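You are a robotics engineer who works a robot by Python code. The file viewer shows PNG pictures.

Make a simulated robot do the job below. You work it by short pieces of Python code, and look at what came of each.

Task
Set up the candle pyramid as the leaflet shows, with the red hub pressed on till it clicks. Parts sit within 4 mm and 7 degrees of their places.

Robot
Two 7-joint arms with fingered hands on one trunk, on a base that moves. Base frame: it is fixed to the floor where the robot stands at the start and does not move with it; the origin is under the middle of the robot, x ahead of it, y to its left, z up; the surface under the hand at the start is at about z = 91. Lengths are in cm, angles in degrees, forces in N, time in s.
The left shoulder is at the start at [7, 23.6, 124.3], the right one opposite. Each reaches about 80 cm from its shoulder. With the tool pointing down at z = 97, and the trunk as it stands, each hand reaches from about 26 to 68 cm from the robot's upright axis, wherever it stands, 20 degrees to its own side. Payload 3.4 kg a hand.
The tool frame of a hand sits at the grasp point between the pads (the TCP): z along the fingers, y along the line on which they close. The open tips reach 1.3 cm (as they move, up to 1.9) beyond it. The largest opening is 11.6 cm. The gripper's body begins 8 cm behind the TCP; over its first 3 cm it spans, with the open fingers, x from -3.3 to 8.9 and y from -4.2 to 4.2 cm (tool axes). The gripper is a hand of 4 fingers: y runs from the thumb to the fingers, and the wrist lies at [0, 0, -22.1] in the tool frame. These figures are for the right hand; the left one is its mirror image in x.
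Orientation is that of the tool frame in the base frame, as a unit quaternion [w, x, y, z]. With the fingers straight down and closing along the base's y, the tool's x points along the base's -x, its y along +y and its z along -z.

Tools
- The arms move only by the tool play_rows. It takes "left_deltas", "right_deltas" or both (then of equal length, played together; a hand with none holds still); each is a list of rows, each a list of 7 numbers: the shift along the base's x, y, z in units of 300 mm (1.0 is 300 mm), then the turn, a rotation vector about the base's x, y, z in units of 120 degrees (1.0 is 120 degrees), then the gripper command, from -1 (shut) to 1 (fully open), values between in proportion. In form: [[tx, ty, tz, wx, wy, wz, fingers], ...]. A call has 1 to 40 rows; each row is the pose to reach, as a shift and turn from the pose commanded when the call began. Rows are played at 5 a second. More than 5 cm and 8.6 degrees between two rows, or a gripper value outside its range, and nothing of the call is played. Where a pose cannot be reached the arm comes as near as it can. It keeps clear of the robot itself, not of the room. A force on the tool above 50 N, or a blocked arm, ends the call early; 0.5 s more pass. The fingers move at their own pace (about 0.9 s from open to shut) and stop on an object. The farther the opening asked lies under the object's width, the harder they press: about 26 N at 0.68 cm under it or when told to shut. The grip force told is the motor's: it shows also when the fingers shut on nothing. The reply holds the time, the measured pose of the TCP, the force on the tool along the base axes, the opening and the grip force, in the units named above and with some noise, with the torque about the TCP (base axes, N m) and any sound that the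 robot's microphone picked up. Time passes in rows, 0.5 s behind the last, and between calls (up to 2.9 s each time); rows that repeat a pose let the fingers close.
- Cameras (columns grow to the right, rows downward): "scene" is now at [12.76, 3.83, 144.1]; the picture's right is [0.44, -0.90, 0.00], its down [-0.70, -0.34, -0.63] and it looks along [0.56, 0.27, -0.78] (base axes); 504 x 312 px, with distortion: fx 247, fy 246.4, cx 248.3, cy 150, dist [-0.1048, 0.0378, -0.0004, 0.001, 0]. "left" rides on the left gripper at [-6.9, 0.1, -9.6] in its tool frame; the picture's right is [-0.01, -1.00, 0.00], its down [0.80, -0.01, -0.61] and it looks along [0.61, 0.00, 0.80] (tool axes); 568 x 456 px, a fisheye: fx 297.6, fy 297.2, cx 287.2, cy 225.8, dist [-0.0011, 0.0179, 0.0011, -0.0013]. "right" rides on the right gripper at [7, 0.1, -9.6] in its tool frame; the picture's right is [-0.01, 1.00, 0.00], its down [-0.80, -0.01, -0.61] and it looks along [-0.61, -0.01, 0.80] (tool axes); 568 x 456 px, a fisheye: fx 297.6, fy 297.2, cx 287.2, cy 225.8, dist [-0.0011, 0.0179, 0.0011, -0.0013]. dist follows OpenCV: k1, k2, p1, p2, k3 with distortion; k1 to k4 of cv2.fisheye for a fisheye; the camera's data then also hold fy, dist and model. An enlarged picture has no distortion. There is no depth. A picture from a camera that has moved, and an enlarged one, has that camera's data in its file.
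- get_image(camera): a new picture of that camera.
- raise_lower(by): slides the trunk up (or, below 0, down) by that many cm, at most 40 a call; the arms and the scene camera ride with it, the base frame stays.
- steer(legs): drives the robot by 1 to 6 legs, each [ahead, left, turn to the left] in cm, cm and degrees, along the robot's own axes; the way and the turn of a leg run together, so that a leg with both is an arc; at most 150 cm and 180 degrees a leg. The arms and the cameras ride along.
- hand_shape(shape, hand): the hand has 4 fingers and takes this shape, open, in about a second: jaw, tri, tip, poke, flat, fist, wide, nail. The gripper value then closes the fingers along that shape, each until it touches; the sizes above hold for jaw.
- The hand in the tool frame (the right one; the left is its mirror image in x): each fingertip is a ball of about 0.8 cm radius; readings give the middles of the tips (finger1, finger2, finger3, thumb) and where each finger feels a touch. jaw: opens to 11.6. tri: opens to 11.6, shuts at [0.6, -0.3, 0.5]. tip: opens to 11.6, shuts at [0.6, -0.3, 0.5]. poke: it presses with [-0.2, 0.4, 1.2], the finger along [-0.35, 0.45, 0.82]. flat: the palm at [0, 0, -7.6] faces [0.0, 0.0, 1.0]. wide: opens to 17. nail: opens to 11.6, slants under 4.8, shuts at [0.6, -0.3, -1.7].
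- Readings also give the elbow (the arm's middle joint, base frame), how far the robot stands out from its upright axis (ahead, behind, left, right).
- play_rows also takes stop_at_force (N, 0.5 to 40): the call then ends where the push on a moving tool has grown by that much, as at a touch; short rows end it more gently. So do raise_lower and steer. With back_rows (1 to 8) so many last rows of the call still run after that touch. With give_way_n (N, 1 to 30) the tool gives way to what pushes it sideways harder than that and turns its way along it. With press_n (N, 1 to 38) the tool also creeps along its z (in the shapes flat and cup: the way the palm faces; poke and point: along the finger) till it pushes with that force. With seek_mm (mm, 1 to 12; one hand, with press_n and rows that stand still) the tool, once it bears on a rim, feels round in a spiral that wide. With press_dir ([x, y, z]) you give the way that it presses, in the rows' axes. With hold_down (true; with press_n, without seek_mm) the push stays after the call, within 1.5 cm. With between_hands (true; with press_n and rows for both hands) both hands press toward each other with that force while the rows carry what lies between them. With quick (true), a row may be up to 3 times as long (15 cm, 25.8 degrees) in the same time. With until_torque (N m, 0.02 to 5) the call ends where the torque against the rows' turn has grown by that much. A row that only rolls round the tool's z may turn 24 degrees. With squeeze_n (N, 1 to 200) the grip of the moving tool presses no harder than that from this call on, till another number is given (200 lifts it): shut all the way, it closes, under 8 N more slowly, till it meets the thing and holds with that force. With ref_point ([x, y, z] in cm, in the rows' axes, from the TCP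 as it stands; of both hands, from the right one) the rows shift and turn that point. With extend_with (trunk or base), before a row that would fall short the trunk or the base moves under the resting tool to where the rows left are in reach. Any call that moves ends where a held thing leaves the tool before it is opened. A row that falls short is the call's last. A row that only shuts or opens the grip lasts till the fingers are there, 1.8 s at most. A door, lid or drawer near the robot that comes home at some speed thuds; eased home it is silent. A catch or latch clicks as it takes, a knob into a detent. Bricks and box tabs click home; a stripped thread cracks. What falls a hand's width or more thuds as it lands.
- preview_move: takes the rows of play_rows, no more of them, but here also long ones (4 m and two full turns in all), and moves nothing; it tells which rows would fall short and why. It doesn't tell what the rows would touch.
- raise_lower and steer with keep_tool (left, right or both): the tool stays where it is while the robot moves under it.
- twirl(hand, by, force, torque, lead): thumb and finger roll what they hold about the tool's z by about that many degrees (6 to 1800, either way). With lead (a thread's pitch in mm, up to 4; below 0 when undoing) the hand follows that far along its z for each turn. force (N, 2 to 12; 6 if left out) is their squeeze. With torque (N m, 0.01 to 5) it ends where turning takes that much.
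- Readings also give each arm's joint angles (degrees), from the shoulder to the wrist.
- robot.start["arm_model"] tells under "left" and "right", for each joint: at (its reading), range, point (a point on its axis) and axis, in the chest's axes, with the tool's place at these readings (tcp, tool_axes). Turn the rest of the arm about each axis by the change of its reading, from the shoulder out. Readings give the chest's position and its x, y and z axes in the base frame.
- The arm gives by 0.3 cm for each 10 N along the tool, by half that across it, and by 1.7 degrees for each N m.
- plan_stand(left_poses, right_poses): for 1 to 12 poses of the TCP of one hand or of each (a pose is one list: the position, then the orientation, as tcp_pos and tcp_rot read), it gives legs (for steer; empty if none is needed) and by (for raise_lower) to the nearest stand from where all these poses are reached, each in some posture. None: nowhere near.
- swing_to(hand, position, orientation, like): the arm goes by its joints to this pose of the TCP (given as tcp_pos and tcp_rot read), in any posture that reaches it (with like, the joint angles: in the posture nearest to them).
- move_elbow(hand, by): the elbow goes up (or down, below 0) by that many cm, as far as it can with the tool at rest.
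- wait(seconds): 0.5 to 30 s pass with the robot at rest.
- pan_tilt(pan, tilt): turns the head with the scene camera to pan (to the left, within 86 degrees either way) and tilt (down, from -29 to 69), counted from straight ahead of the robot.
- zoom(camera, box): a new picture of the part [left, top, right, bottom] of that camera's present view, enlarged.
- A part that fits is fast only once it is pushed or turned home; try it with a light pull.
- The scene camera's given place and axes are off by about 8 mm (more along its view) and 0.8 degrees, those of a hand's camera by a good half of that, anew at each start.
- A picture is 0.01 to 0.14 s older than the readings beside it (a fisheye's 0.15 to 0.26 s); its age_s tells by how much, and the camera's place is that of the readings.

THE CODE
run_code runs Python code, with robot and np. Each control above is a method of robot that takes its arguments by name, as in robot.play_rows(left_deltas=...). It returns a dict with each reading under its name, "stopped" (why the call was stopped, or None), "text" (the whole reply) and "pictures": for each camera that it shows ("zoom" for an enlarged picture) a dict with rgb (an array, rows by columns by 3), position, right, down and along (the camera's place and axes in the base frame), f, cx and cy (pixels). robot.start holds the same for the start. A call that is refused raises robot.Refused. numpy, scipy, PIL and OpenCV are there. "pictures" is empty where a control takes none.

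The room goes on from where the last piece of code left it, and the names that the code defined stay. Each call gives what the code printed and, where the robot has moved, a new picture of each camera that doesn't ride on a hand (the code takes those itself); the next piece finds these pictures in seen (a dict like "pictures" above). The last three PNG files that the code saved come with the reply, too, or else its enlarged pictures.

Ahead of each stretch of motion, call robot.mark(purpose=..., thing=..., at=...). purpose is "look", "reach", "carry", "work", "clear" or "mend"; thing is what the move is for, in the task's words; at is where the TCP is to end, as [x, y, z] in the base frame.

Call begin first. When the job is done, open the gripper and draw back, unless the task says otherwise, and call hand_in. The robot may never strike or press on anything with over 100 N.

Request:
begin()

```text
The code runs in /workdir/runs/start0.
time: 0.0
left_tcp_pos: [31.66, 37.37, 119.37]
left_tcp_rot: [-0.001, 0.0, 1.0, -0.001]
left_contact_force: [0.0, 0.2, -0.2]
left_wrist_torque: [-0.01, -0.01, -0.03]
left_finger_gap: 11.6
left_gripper_force: 0.0
left_shape: jaw
left_fingertips: [[-1.88, 6.59, 0.55], [1.91, 6.59, 0.54], [1.97, -6.62, 0.49], [-1.96, -6.57, 0.49]]
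left_joint angles: [36.0, 94.8, -2.7, 122.6, -67.1, 115.2, -53.9]
left_elbow: [8.01, 50.97, 127.7]
right_tcp_pos: [47.45, 3.24, 126.47]
right_tcp_rot: [0.0, 0.0, 1.0, -0.001]
right_contact_force: [-0.1, -0.1, 0.0]
right_wrist_torque: [-0.01, -0.02, 0.04]
right_finger_gap: 11.6
right_gripper_force: 0.0
right_shape: jaw
right_fingertips: [[1.94, 6.58, 0.55], [-1.97, 6.6, 0.51], [-1.83, -6.58, 0.48], [1.92, -6.59, 0.49]]
right_joint angles: [112.0, -2.4, -72.9, 54.4, 99.7, -115.2, -27.7]
right_elbow: [32.22, -19.87, 135.25]
trunk travel left (down, up): [-75.0, 19.0]
robot x, y, heading: [-0.15, 0.02, -0.1]
stands out: [52.2, 26.3, 57.7, 29.1]
chest position: [0.2, 0.09, 124.3]
chest axes: [[1.0, 0.0, -0.0023], [0.0, 1.0, -0.0017], [0.0023, 0.0017, 1.0]]
head pan, tilt: [25.8, 51.1]
at 0 s; pictures: scene
```

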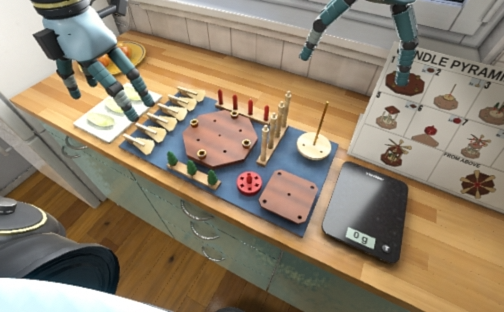

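```python
from PIL import Image
import cv2
print(robot.start.keys())
print(robot.start['arm_model'])
def save(p,name,scale=1):
    im=Image.fromarray(np.asarray(p['rgb']).astype(np.uint8))
    if scale!=1: im=im.resize((int(im.width*scale),int(im.height*scale)),Image.LANCZOS)
    im.save(name)
r=robot.zoom(camera='scene',box=[344,40,504,220]); print(r['text']); z=r['pictures']['zoom']; print({k:(v if k!='rgb' else v.shape) for k,v in z.items()}); save(z,'a.png')
r=robot.zoom(camera='scene',box=[110,70,350,240]); save(r['pictures']['zoom'],'b.png')
r=robot.get_image(camera='right'); print(r['text']); save(r['pictures']['right'],'c.png',1.5)
print({k:(v if k!='rgb' else v.shape) for k,v in r['pictures']['right'].items()})
```

```text
dict_keys(['stopped', 'text', 'time', 'left_tcp_pos', 'left_tcp_rot', 'left_contact_force', 'left_wrist_torque', 'left_finger_gap', 'left_gripper_force', 'left_shape', 'left_fingertips', 'left_joint angles', 'left_elbow', 'right_tcp_pos', 'right_tcp_rot', 'right_contact_force', 'right_wrist_torque', 'right_finger_gap', 'right_gripper_force', 'right_shape', 'right_fingertips', 'right_joint angles', 'right_elbow', 'trunk travel left (down, up)', 'robot x, y, heading', 'stands out', 'chest position', 'chest axes', 'head pan, tilt', 'pictures', 'arm_model'])
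{'left': {'at': [35.96, 94.8, -2.68, 122.61, -67.13, 115.17, -53.92], 'range': [[-66.0, 170.0], [-23.0, 147.0], [-147.0, 147.0], [2.0, 144.0], [-164.0, 164.0], [-115.0, 115.0], [-172.0, 172.0]], 'point': [[6.72, 16.71, 0.05], [6.72, 23.4, 0.06], [6.31, 31.58, 0.63], [7.76, 50.66, 3.54], [16.02, 47.88, 8.7], [31.08, 36.85, 17.5], [31.1, 36.86, 12.0]], 'axis': [[0.0, -1.0, -0.0017], [0.8081, -0.001, 0.5891], [0.0493, -0.9964, -0.0693], [0.5486, 0.0849, -0.8318], [-0.7296, 0.5345, -0.4266], [0.5894, 0.8078, 0.004], [-0.0036, -0.0024, 1.0]], 'slides': [False, False, False, False, False, False, False], 'tcp': [31.16, 36.9, -4.64], 'tool_axes': [[-1.0, 0.0007, -0.0036], [0.0007, 1.0, 0.0024], [0.0036, 0.0024, -1.0]]}, 'right': {'at': [111.98, -2.38, -72.91, 54.41, 99.72, -115.21, -27.69], 'range': [[-66.0, 170.0], [-23.0, 147.0], [-147.0, 147.0], [2.0, 144.0], [-164.0, 164.0], [-115.0, 115.0], [-172.0, 172.0]], 'point': [[6.72, -17.13, 0.0], [6.72, -23.82, -0.02], [14.31, -23.48, 3.07], [31.61, -19.96, 11.01], [38.08, -13.69, 15.63], [46.73, 2.82, 24.49], [46.75, 2.83, 18.99]], 'axis': [[0.0, -1.0, -0.0017], [0.3764, 0.0016, -0.9265], [0.9257, 0.0408, 0.3761], [-0.3485, -0.2952, 0.8896], [0.4189, 0.8, 0.4295], [0.8853, -0.465, 0.0027], [0.0042, 0.0023, -1.0]], 'slides': [False, False, False, False, False, False, False], 'tcp': [46.82, 2.87, 2.35], 'tool_axes': [[-1.0, 0.0004, -0.0042], [0.0004, 1.0, 0.0023], [0.0042, 0.0023, -1.0]]}}
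1.61 times; it has an f, cx and cy of its own
{'position': array([ 12.76,   3.83, 144.1 ]), 'right': array([ 4.354e-01, -9.003e-01,  5.000e-04]), 'down': array([-0.7023, -0.34  , -0.6254]), 'along': array([ 0.5632,  0.2719, -0.7803]), 'f': 398.0, 'cx': 45.5, 'cy': 190.7, 'age_s': 0.103, 'rgb': (313, 504, 3)}
taken
{'position': array([ 40.39,   3.26, 136.16]), 'right': array([ 0.0088,  1.    , -0.0011]), 'down': array([ 0.7953, -0.0063,  0.6061]), 'along': array([ 0.6062, -0.0063, -0.7954]), 'f': 297.6, 'cx': 287.2, 'cy': 225.8, 'fy': 297.2, 'dist': array([-0.0011,  0.0179,  0.0011, -0.0013]), 'model': 'fisheye', 'age_s': 0.236, 'rgb': (456, 568, 3)}
at 0 s; pictures: a.png, b.png, c.png
```

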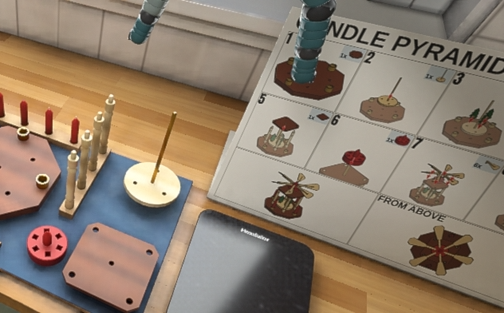

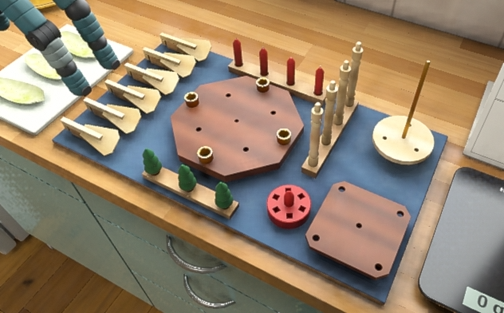

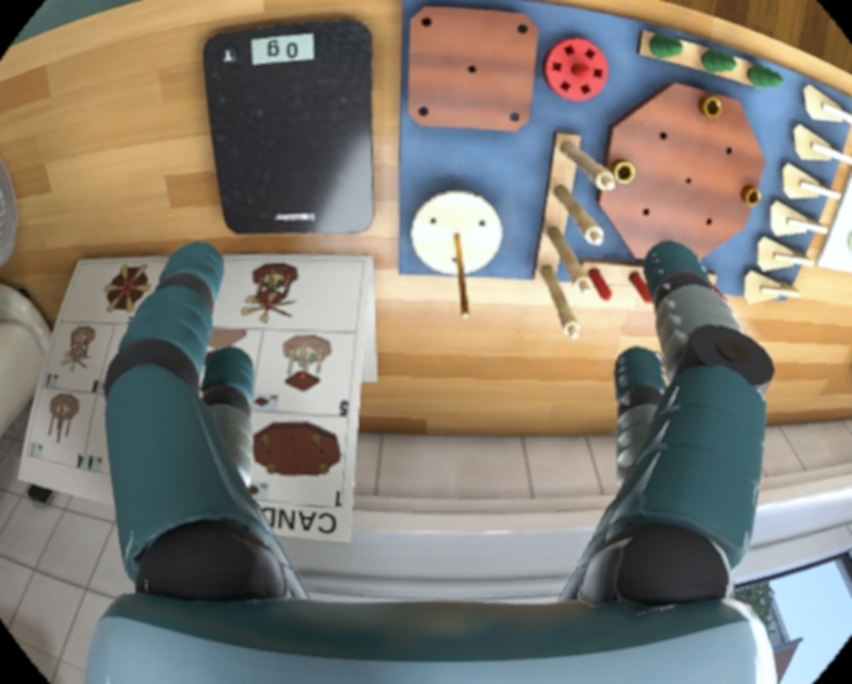

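```python
r=robot.zoom(camera='scene',box=[370,55,460,112]); save(r['pictures']['zoom'],'a.png',2); print(r['text'])
r=robot.zoom(camera='scene',box=[365,95,455,152]); save(r['pictures']['zoom'],'b.png',2)
r=robot.get_image(camera='left'); print(r['text']); save(r['pictures']['left'],'c.png',1.5)
```

```text
4.97 times; it has an f, cx and cy of its own
taken
at 0 s; pictures: a.png, b.png, c.png
```

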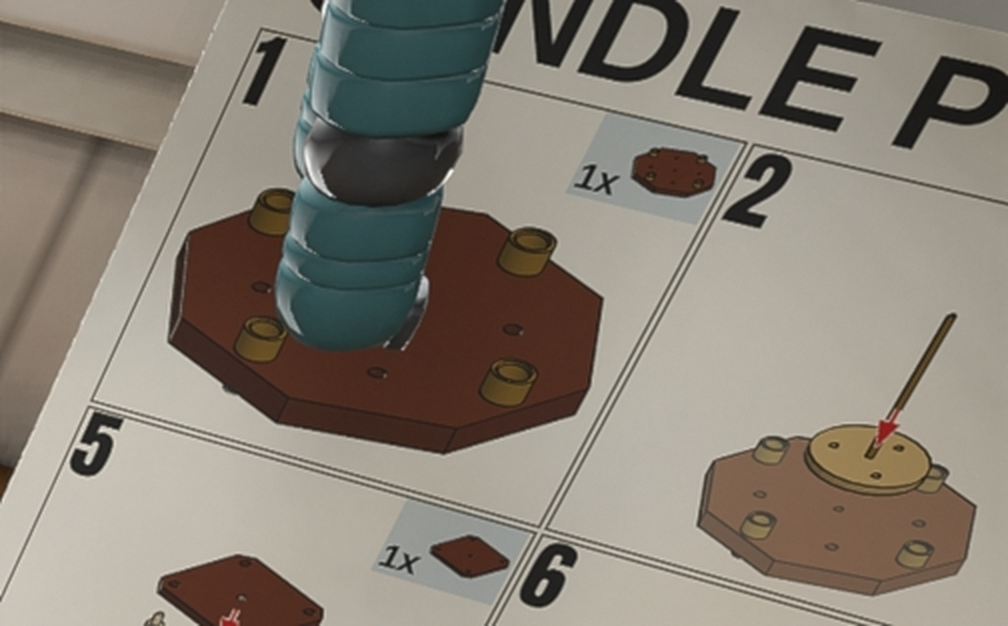

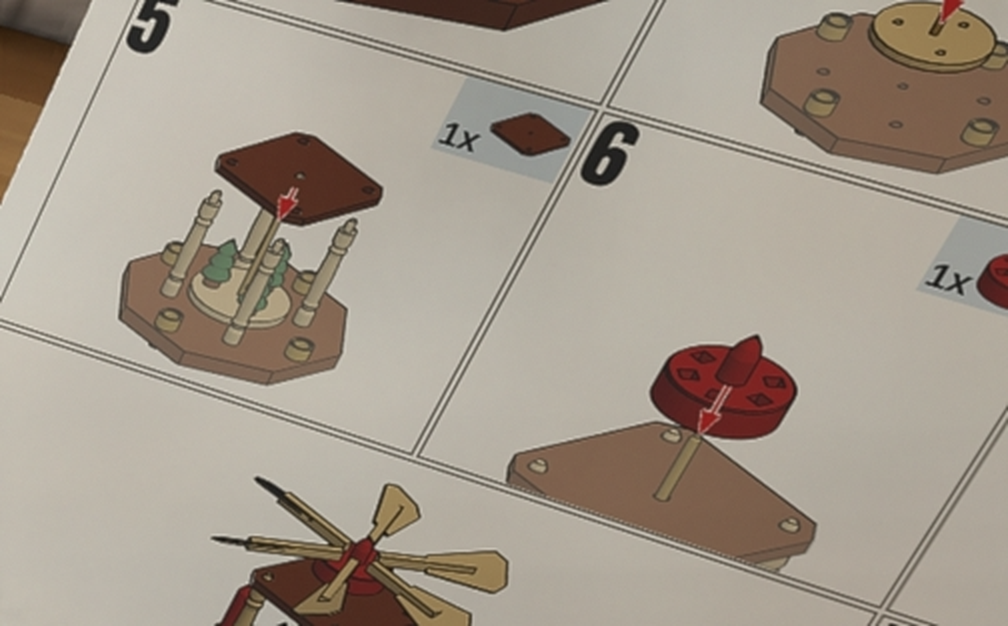

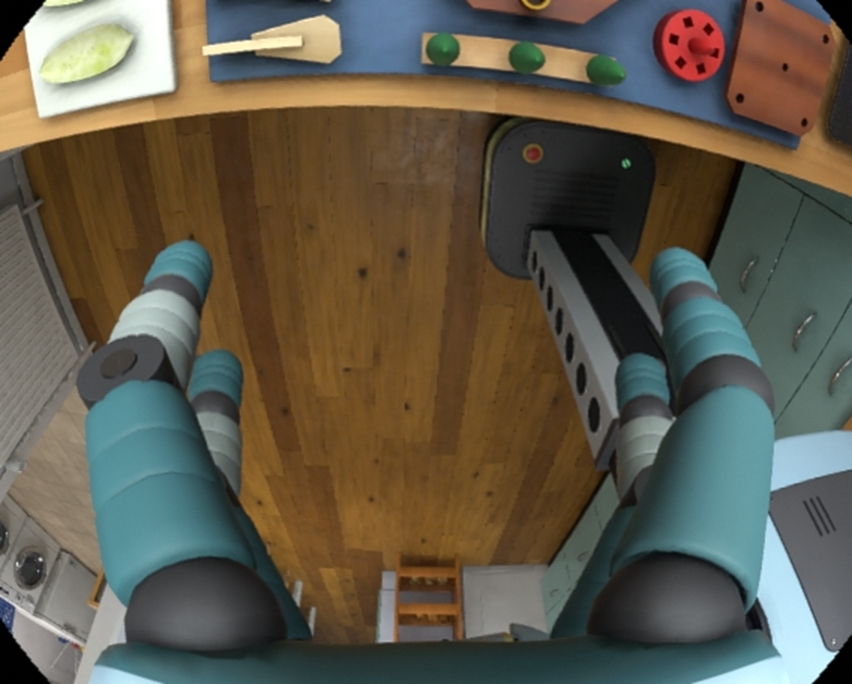

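```python
import pickle,os
P={}
def zm(cam,box,name,fn=None,scale=2):
    r=robot.zoom(camera=cam,box=list(box)); p=r['pictures']['zoom']; P[name]=p
    if fn: save(p,fn,scale)
    return p
zm('scene',[115,80,215,160],'s_blades','a.png')
zm('scene',[175,100,275,175],'s_base','b.png')
zm('scene',[230,155,330,230],'s_hub','c.png')
for k in P: print(k,P[k]['f'],P[k]['cx'],P[k]['cy'],P[k]['rgb'].shape,P[k]['along'])
```

```text
s_blades 928.3 575.0 273.6 (313, 504, 3) [ 0.5632  0.2719 -0.7803]
s_base 1013.9 349.4 208.3 (313, 504, 3) [ 0.5632  0.2719 -0.7803]
s_hub 1004.4 119.9 -20.6 (313, 504, 3) [ 0.5632  0.2719 -0.7803]
at 0 s; pictures: a.png, b.png, c.png
```

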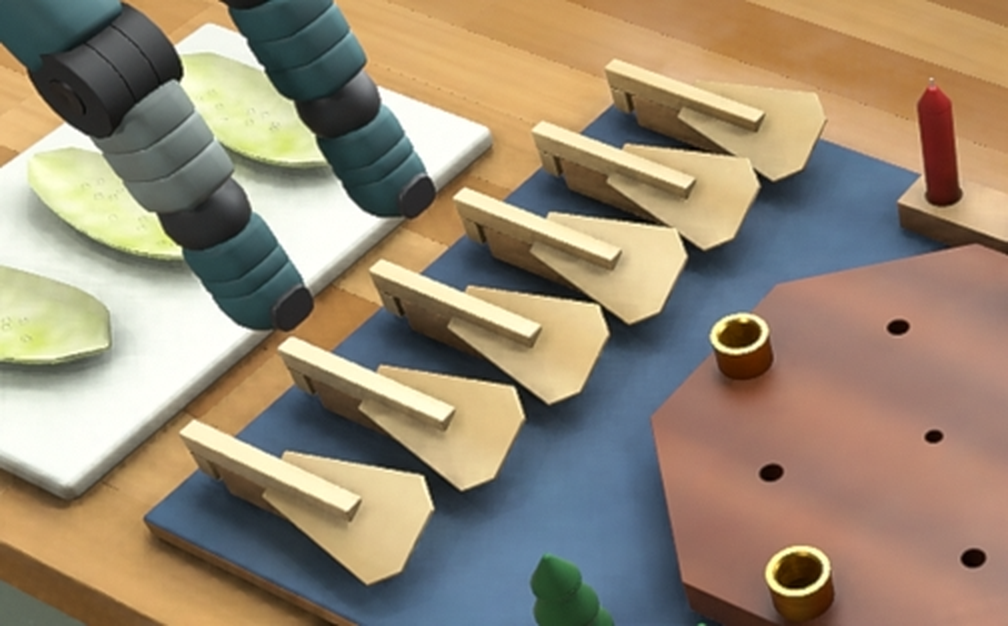

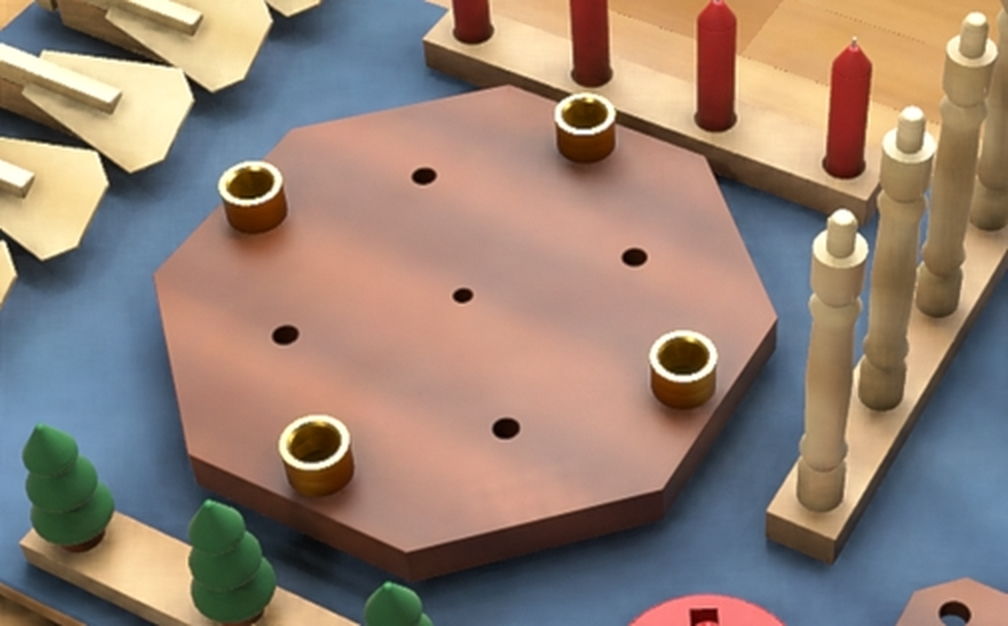

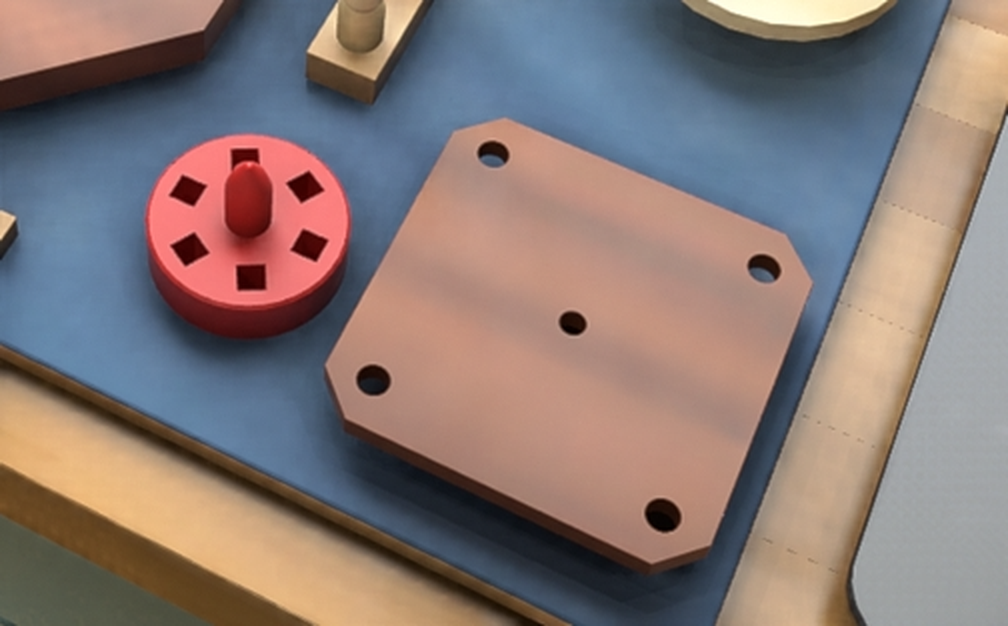

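```python
zm('scene',[245,85,345,170],'s_cols','a.png')
zm('scene',[205,80,290,135],'s_cand','b.png')
zm('scene',[155,145,235,200],'s_trees','c.png')
```

```text
at 0 s; pictures: a.png, b.png, c.png
```

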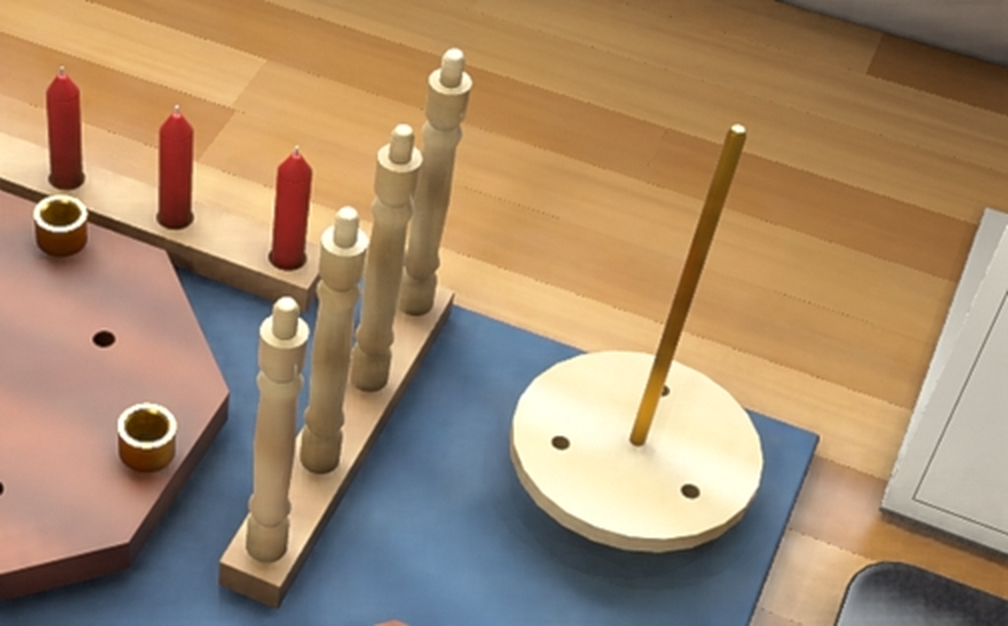

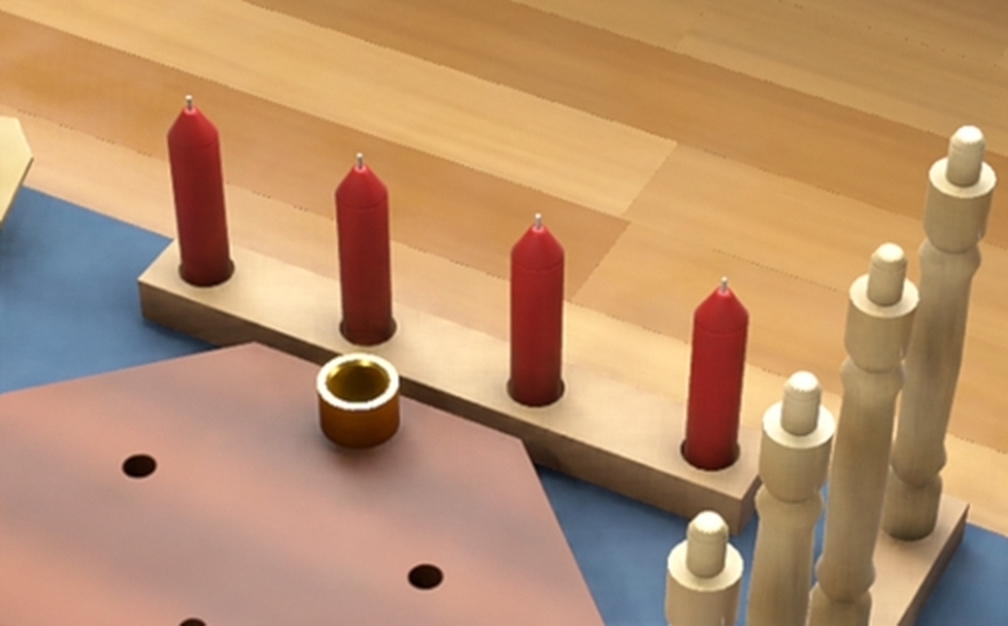

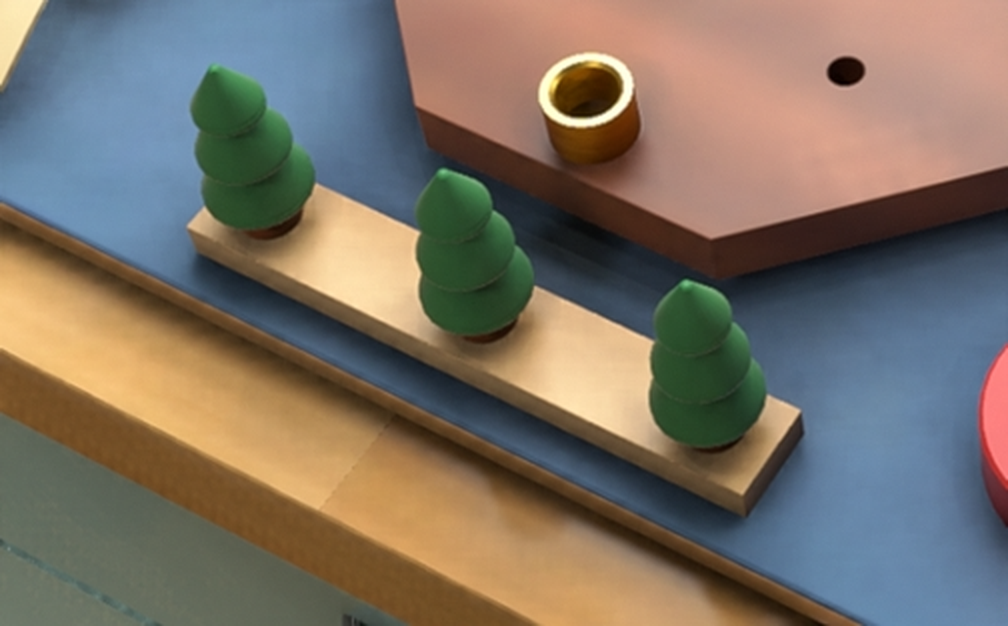

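```python
zm('right',[380,40,520,190],'r_base','a.png')
zm('right',[260,0,420,110],'r_hub','b.png')
zm('right',[260,100,420,230],'r_shaft','c.png')
for k in ['r_base','r_hub','r_shaft']: print(k,{kk:(v if kk!='rgb' else v.shape) for kk,v in P[k].items()})
```

```text
r_base {'position': array([ 40.39,   3.26, 136.16]), 'right': array([ 0.0088,  1.    , -0.0011]), 'down': array([ 0.7953, -0.0063,  0.6061]), 'along': array([ 0.6062, -0.0063, -0.7954]), 'f': 663.9, 'cx': -215.2, 'cy': 638.3, 'age_s': 0.236, 'rgb': (568, 568, 3)}
r_hub {'position': array([ 40.39,   3.26, 136.16]), 'right': array([ 0.0088,  1.    , -0.0011]), 'down': array([ 0.7953, -0.0063,  0.6061]), 'along': array([ 0.6062, -0.0063, -0.7954]), 'f': 791.6, 'cx': 90.0, 'cy': 853.4, 'age_s': 0.236, 'rgb': (568, 568, 3)}
r_shaft {'position': array([ 40.39,   3.26, 136.16]), 'right': array([ 0.0088,  1.    , -0.0011]), 'down': array([ 0.7953, -0.0063,  0.6061]), 'along': array([ 0.6062, -0.0063, -0.7954]), 'f': 933.4, 'cx': 90.7, 'cy': 502.9, 'age_s': 0.236, 'rgb': (568, 568, 3)}
at 0 s; pictures: a.png, b.png, c.png
```

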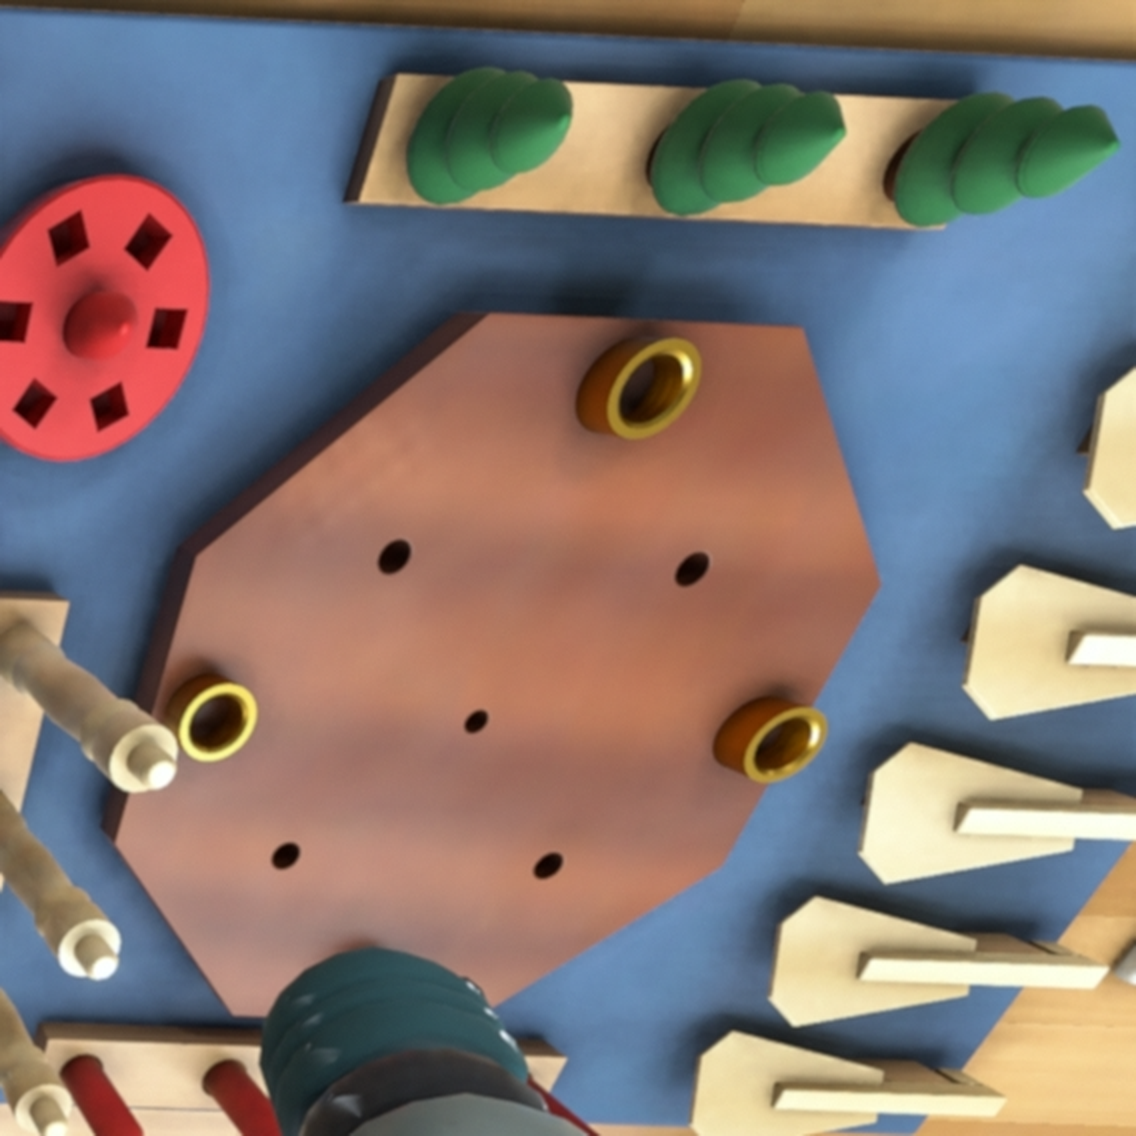

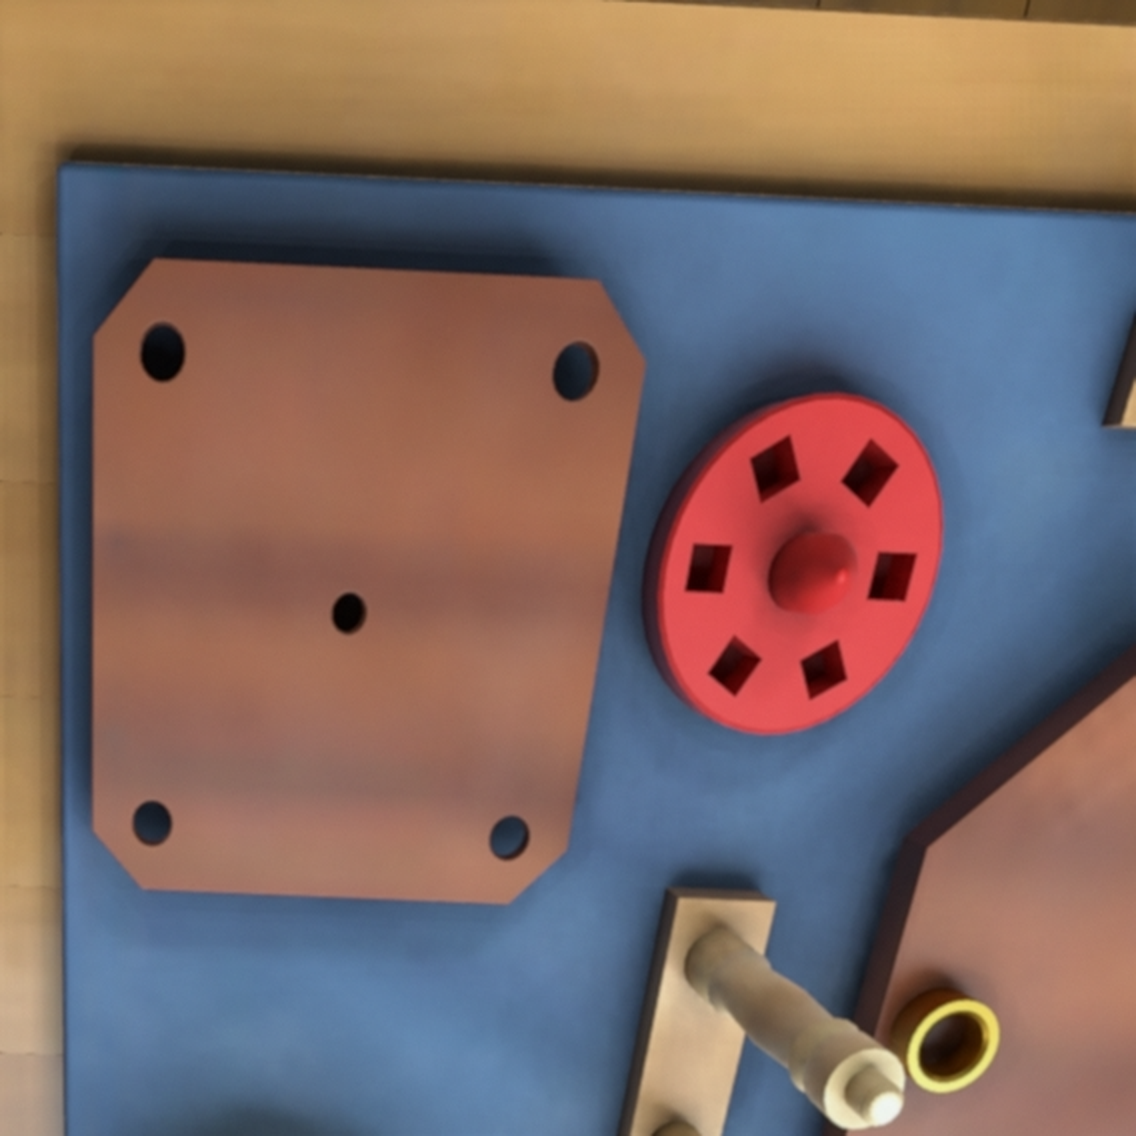

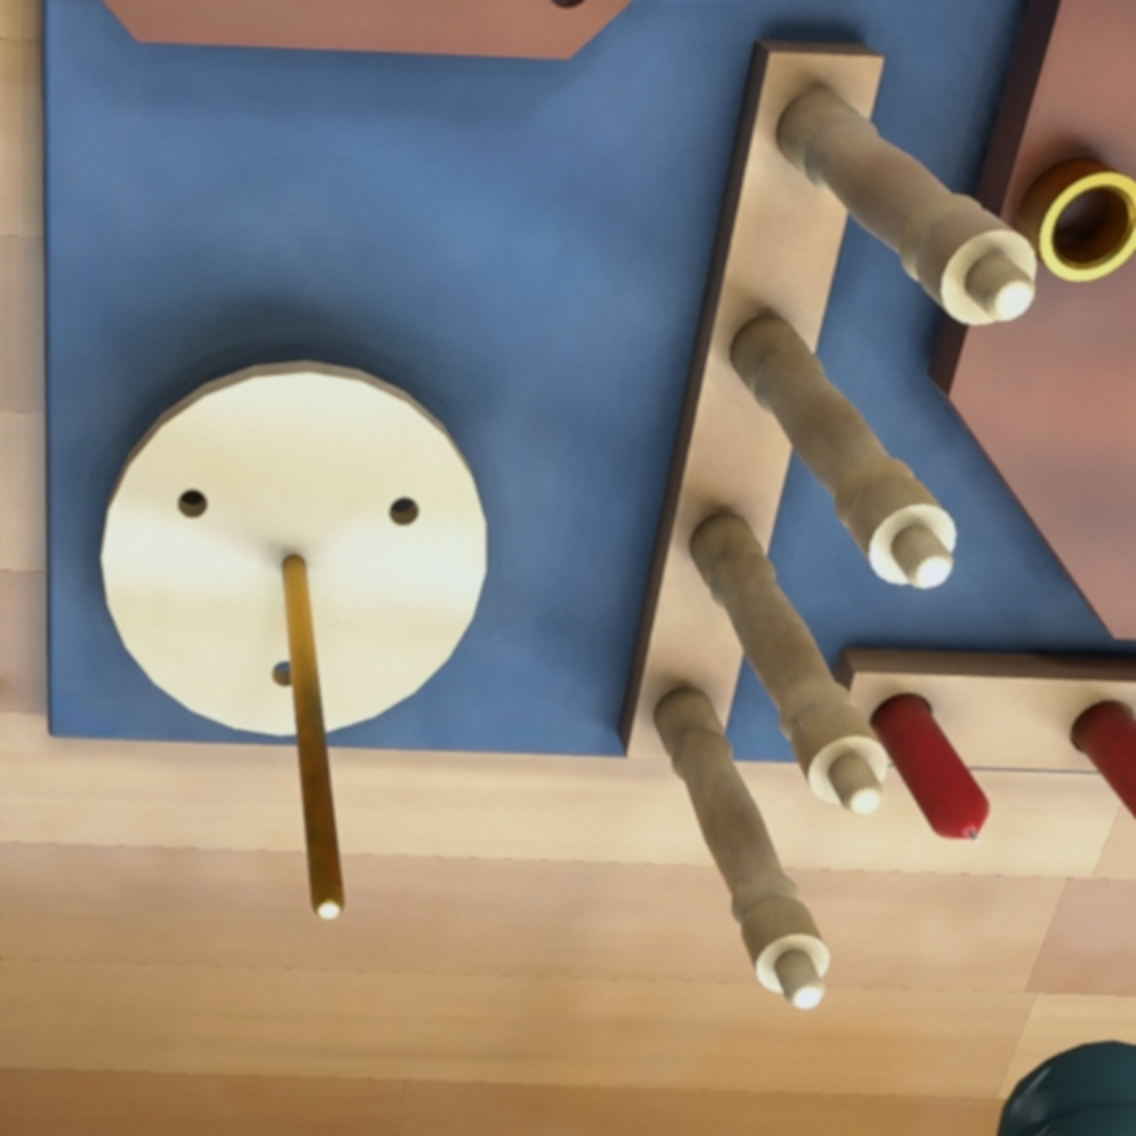

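```python
zm('right',[470,30,568,220],'r_blades','a.png')
zm('left',[120,0,320,80],'l_blade','b.png')
zm('left',[270,0,568,110],'l_trees','c.png')
for k in ['r_blades','l_blade','l_trees']: print(k,{kk:(v if kk!='rgb' else v.shape) for kk,v in P[k].items()})
```

```text
r_blades {'position': array([ 40.39,   3.26, 136.16]), 'right': array([ 0.0088,  1.    , -0.0011]), 'down': array([ 0.7953, -0.0063,  0.6061]), 'along': array([ 0.6062, -0.0063, -0.7954]), 'f': 267.7, 'cx': -6.2, 'cy': 573.8, 'age_s': 0.236, 'rgb': (568, 568, 3)}
l_blade {'position': array([ 38.63,  37.55, 128.85]), 'right': array([ 7.4e-03, -1.0e+00,  6.0e-04]), 'down': array([-0.7936, -0.0056,  0.6084]), 'along': array([-0.6084, -0.005 , -0.7936]), 'f': 604.3, 'cx': 484.7, 'cy': 773.6, 'age_s': 0.171, 'rgb': (568, 568, 3)}
l_trees {'position': array([ 38.63,  37.55, 128.85]), 'right': array([ 7.4e-03, -1.0e+00,  6.0e-04]), 'down': array([-0.7936, -0.0056,  0.6084]), 'along': array([-0.6084, -0.005 , -0.7936]), 'f': 256.3, 'cx': 18.3, 'cy': 549.3, 'age_s': 0.171, 'rgb': (568, 568, 3)}
at 0 s; pictures: a.png, b.png, c.png
```

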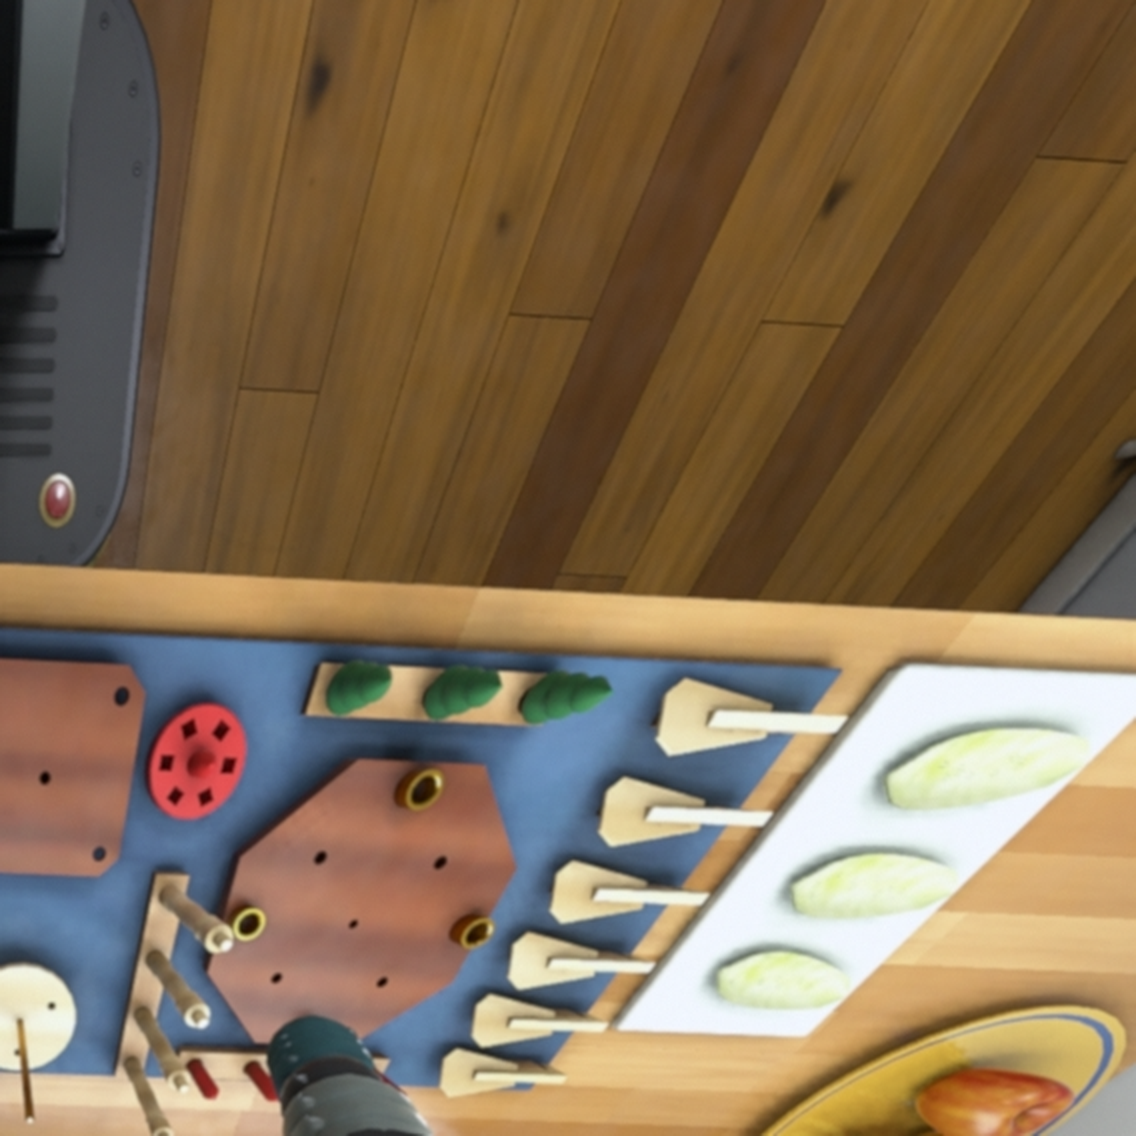

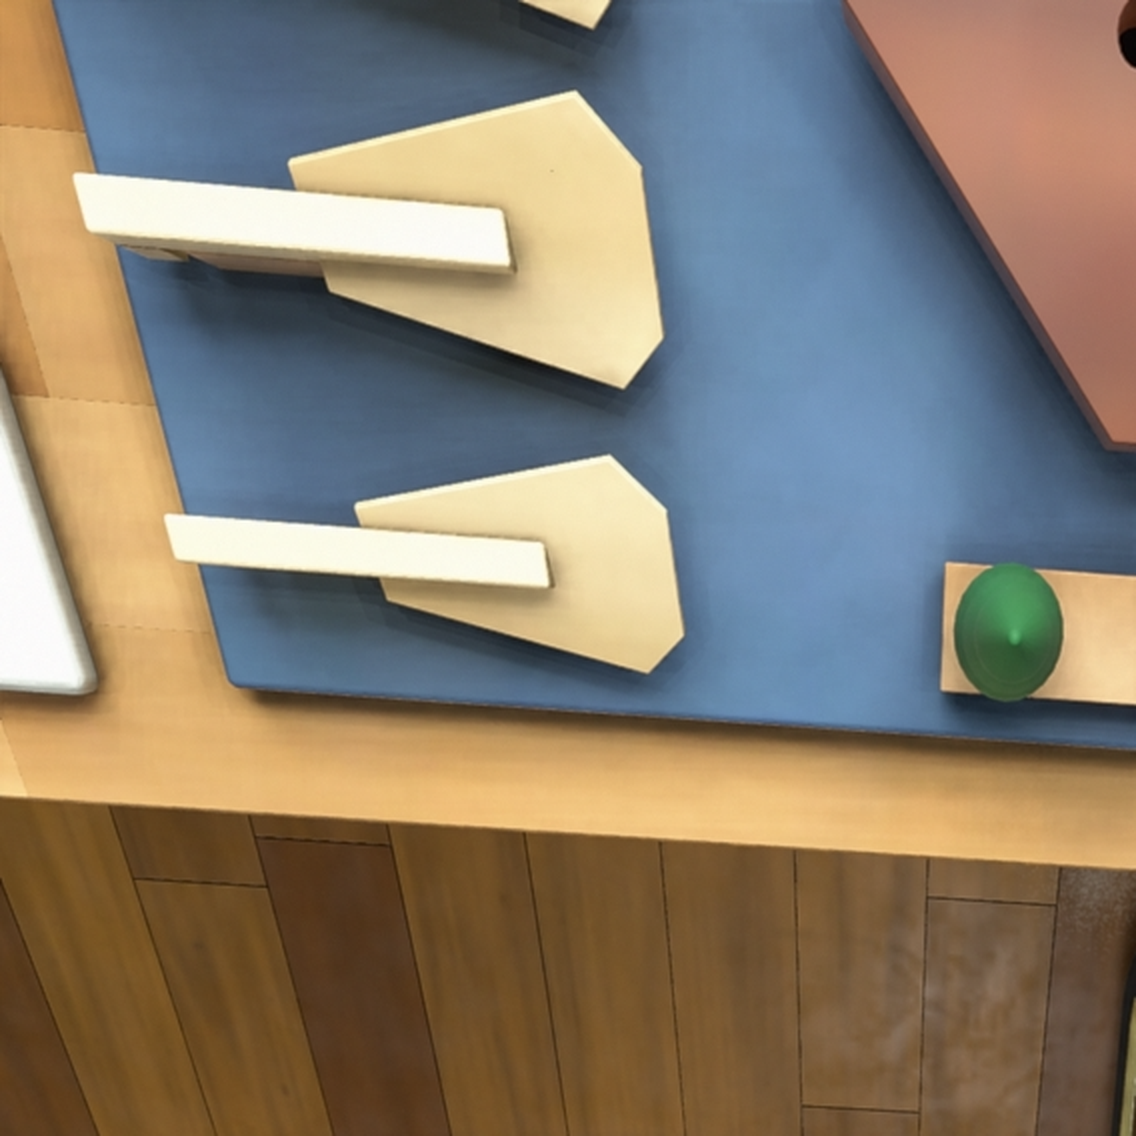

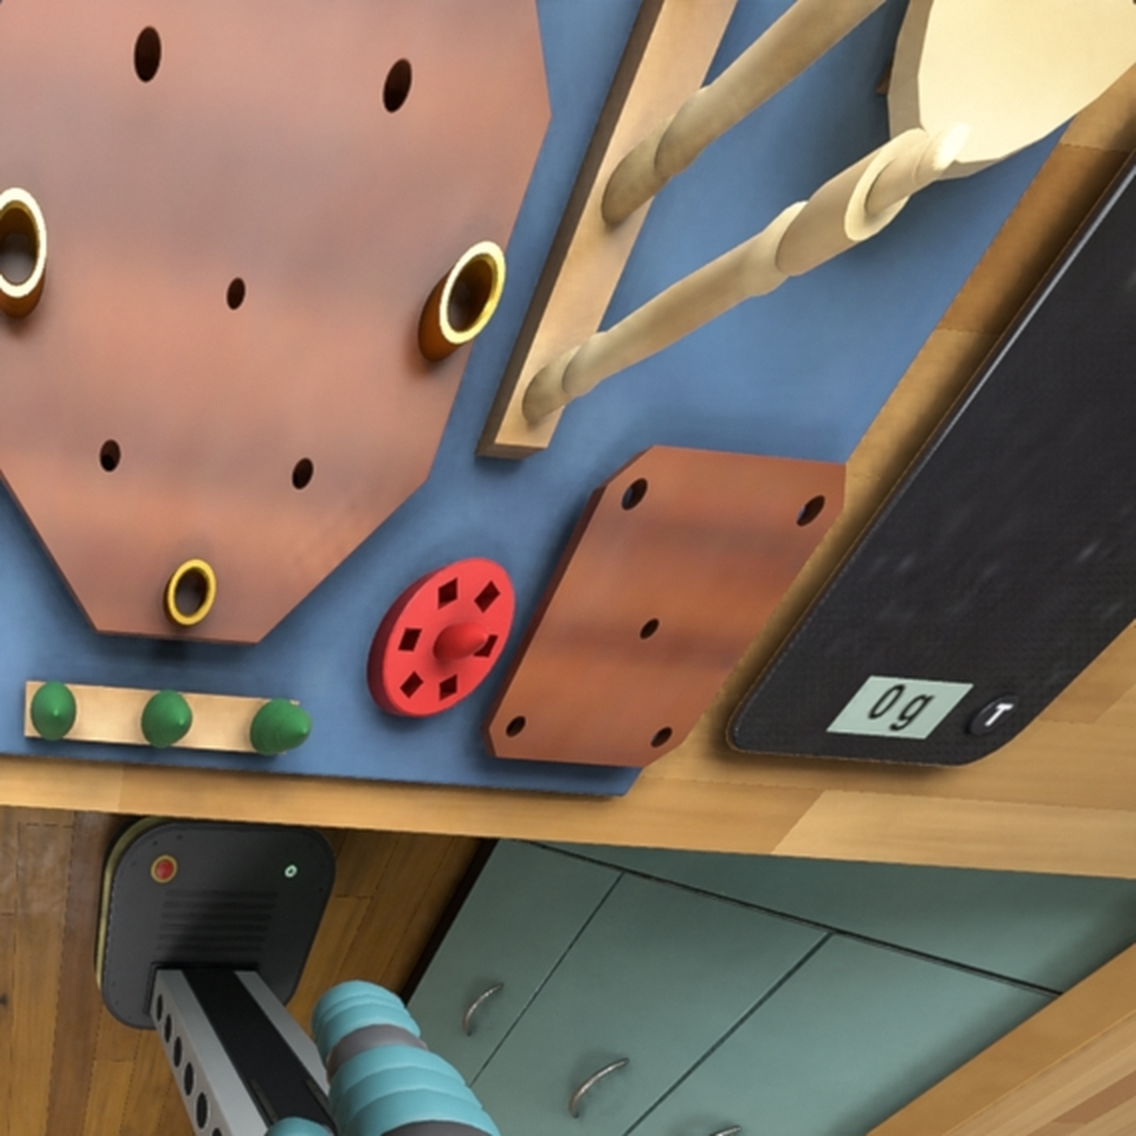

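```python
P['s0']=robot.get_image(camera='scene')['pictures']['scene']
robot.mark(purpose='look',thing='leaflet',at=[47.45,3.24,126.47])
r=robot.pan_tilt(pan=0,tilt=45); print(r['text'])
p=robot.get_image(camera='scene')['pictures']['scene']; P['s1']=p; save(p,'a.png',2)
print({kk:(v if kk!='rgb' else v.shape) for kk,v in p.items()})
```

```text
time: 1.3
left_tcp_pos: [31.64, 37.39, 119.42]
left_tcp_rot: [-0.001, 0.0, 1.0, -0.001]
left_contact_force: [-0.6, -0.3, -0.7]
left_wrist_torque: [0.03, -0.03, 0.02]
left_finger_gap: 11.6
left_gripper_force: 0.1
left_shape: jaw
left_fingertips: [[-1.88, 6.59, 0.55], [1.91, 6.59, 0.54], [1.97, -6.62, 0.49], [-1.96, -6.57, 0.49]]
left_joint angles: [35.8, 94.7, -2.4, 122.5, -67.1, 115.3, -53.9]
left_elbow: [8.19, 51.01, 127.72]
right_tcp_pos: [47.45, 3.22, 126.48]
right_tcp_rot: [-0.001, 0.0, 1.0, -0.001]
right_contact_force: [-0.6, -0.1, 0.3]
right_wrist_torque: [-0.01, 0.02, 0.0]
right_finger_gap: 11.6
right_gripper_force: 0.1
right_shape: jaw
right_fingertips: [[1.94, 6.58, 0.55], [-1.97, 6.6, 0.51], [-1.83, -6.58, 0.48], [1.92, -6.59, 0.49]]
right_joint angles: [112.0, -2.4, -72.9, 54.3, 99.7, -115.3, -27.8]
right_elbow: [32.22, -19.87, 135.25]
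trunk travel left (down, up): [-75.0, 19.0]
robot x, y, heading: [-0.15, 0.02, -0.1]
stands out: [52.2, 26.3, 57.7, 29.1]
chest position: [0.2, 0.09, 124.3]
chest axes: [[1.0, 0.0, -0.0023], [0.0, 1.0, -0.0017], [0.0023, 0.0017, 1.0]]
head pan, tilt: [0.1, 44.9]
{'position': array([ 14.21,   0.25, 145.02]), 'right': array([ 0.0013, -1.    ,  0.0017]), 'down': array([-0.708 , -0.0021, -0.7063]), 'along': array([ 7.063e-01, -3.000e-04, -7.080e-01]), 'f': 247.0, 'cx': 248.3, 'cy': 150.0, 'fy': 246.4, 'dist': array([-0.1048,  0.0378, -0.0004,  0.001 ,  0.    ]), 'model': 'radial', 'age_s': 0.1, 'rgb': (312, 504, 3)}
at 1 s; pictures: scene, a.png
```

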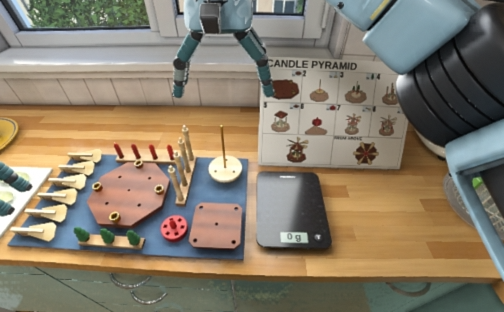

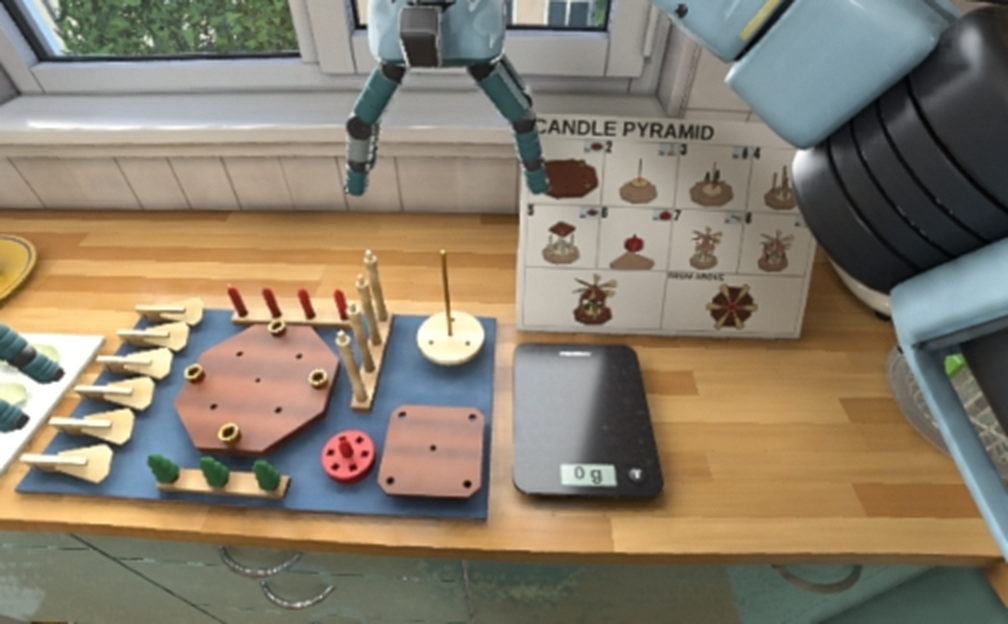

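```python
zm('scene',[330,62,414,114],'t','a.png')
zm('scene',[330,98,414,150],'t','b.png')
zm('scene',[270,125,390,170],'t','c.png')
```

```text
at 1 s; pictures: a.png, b.png, c.png
```

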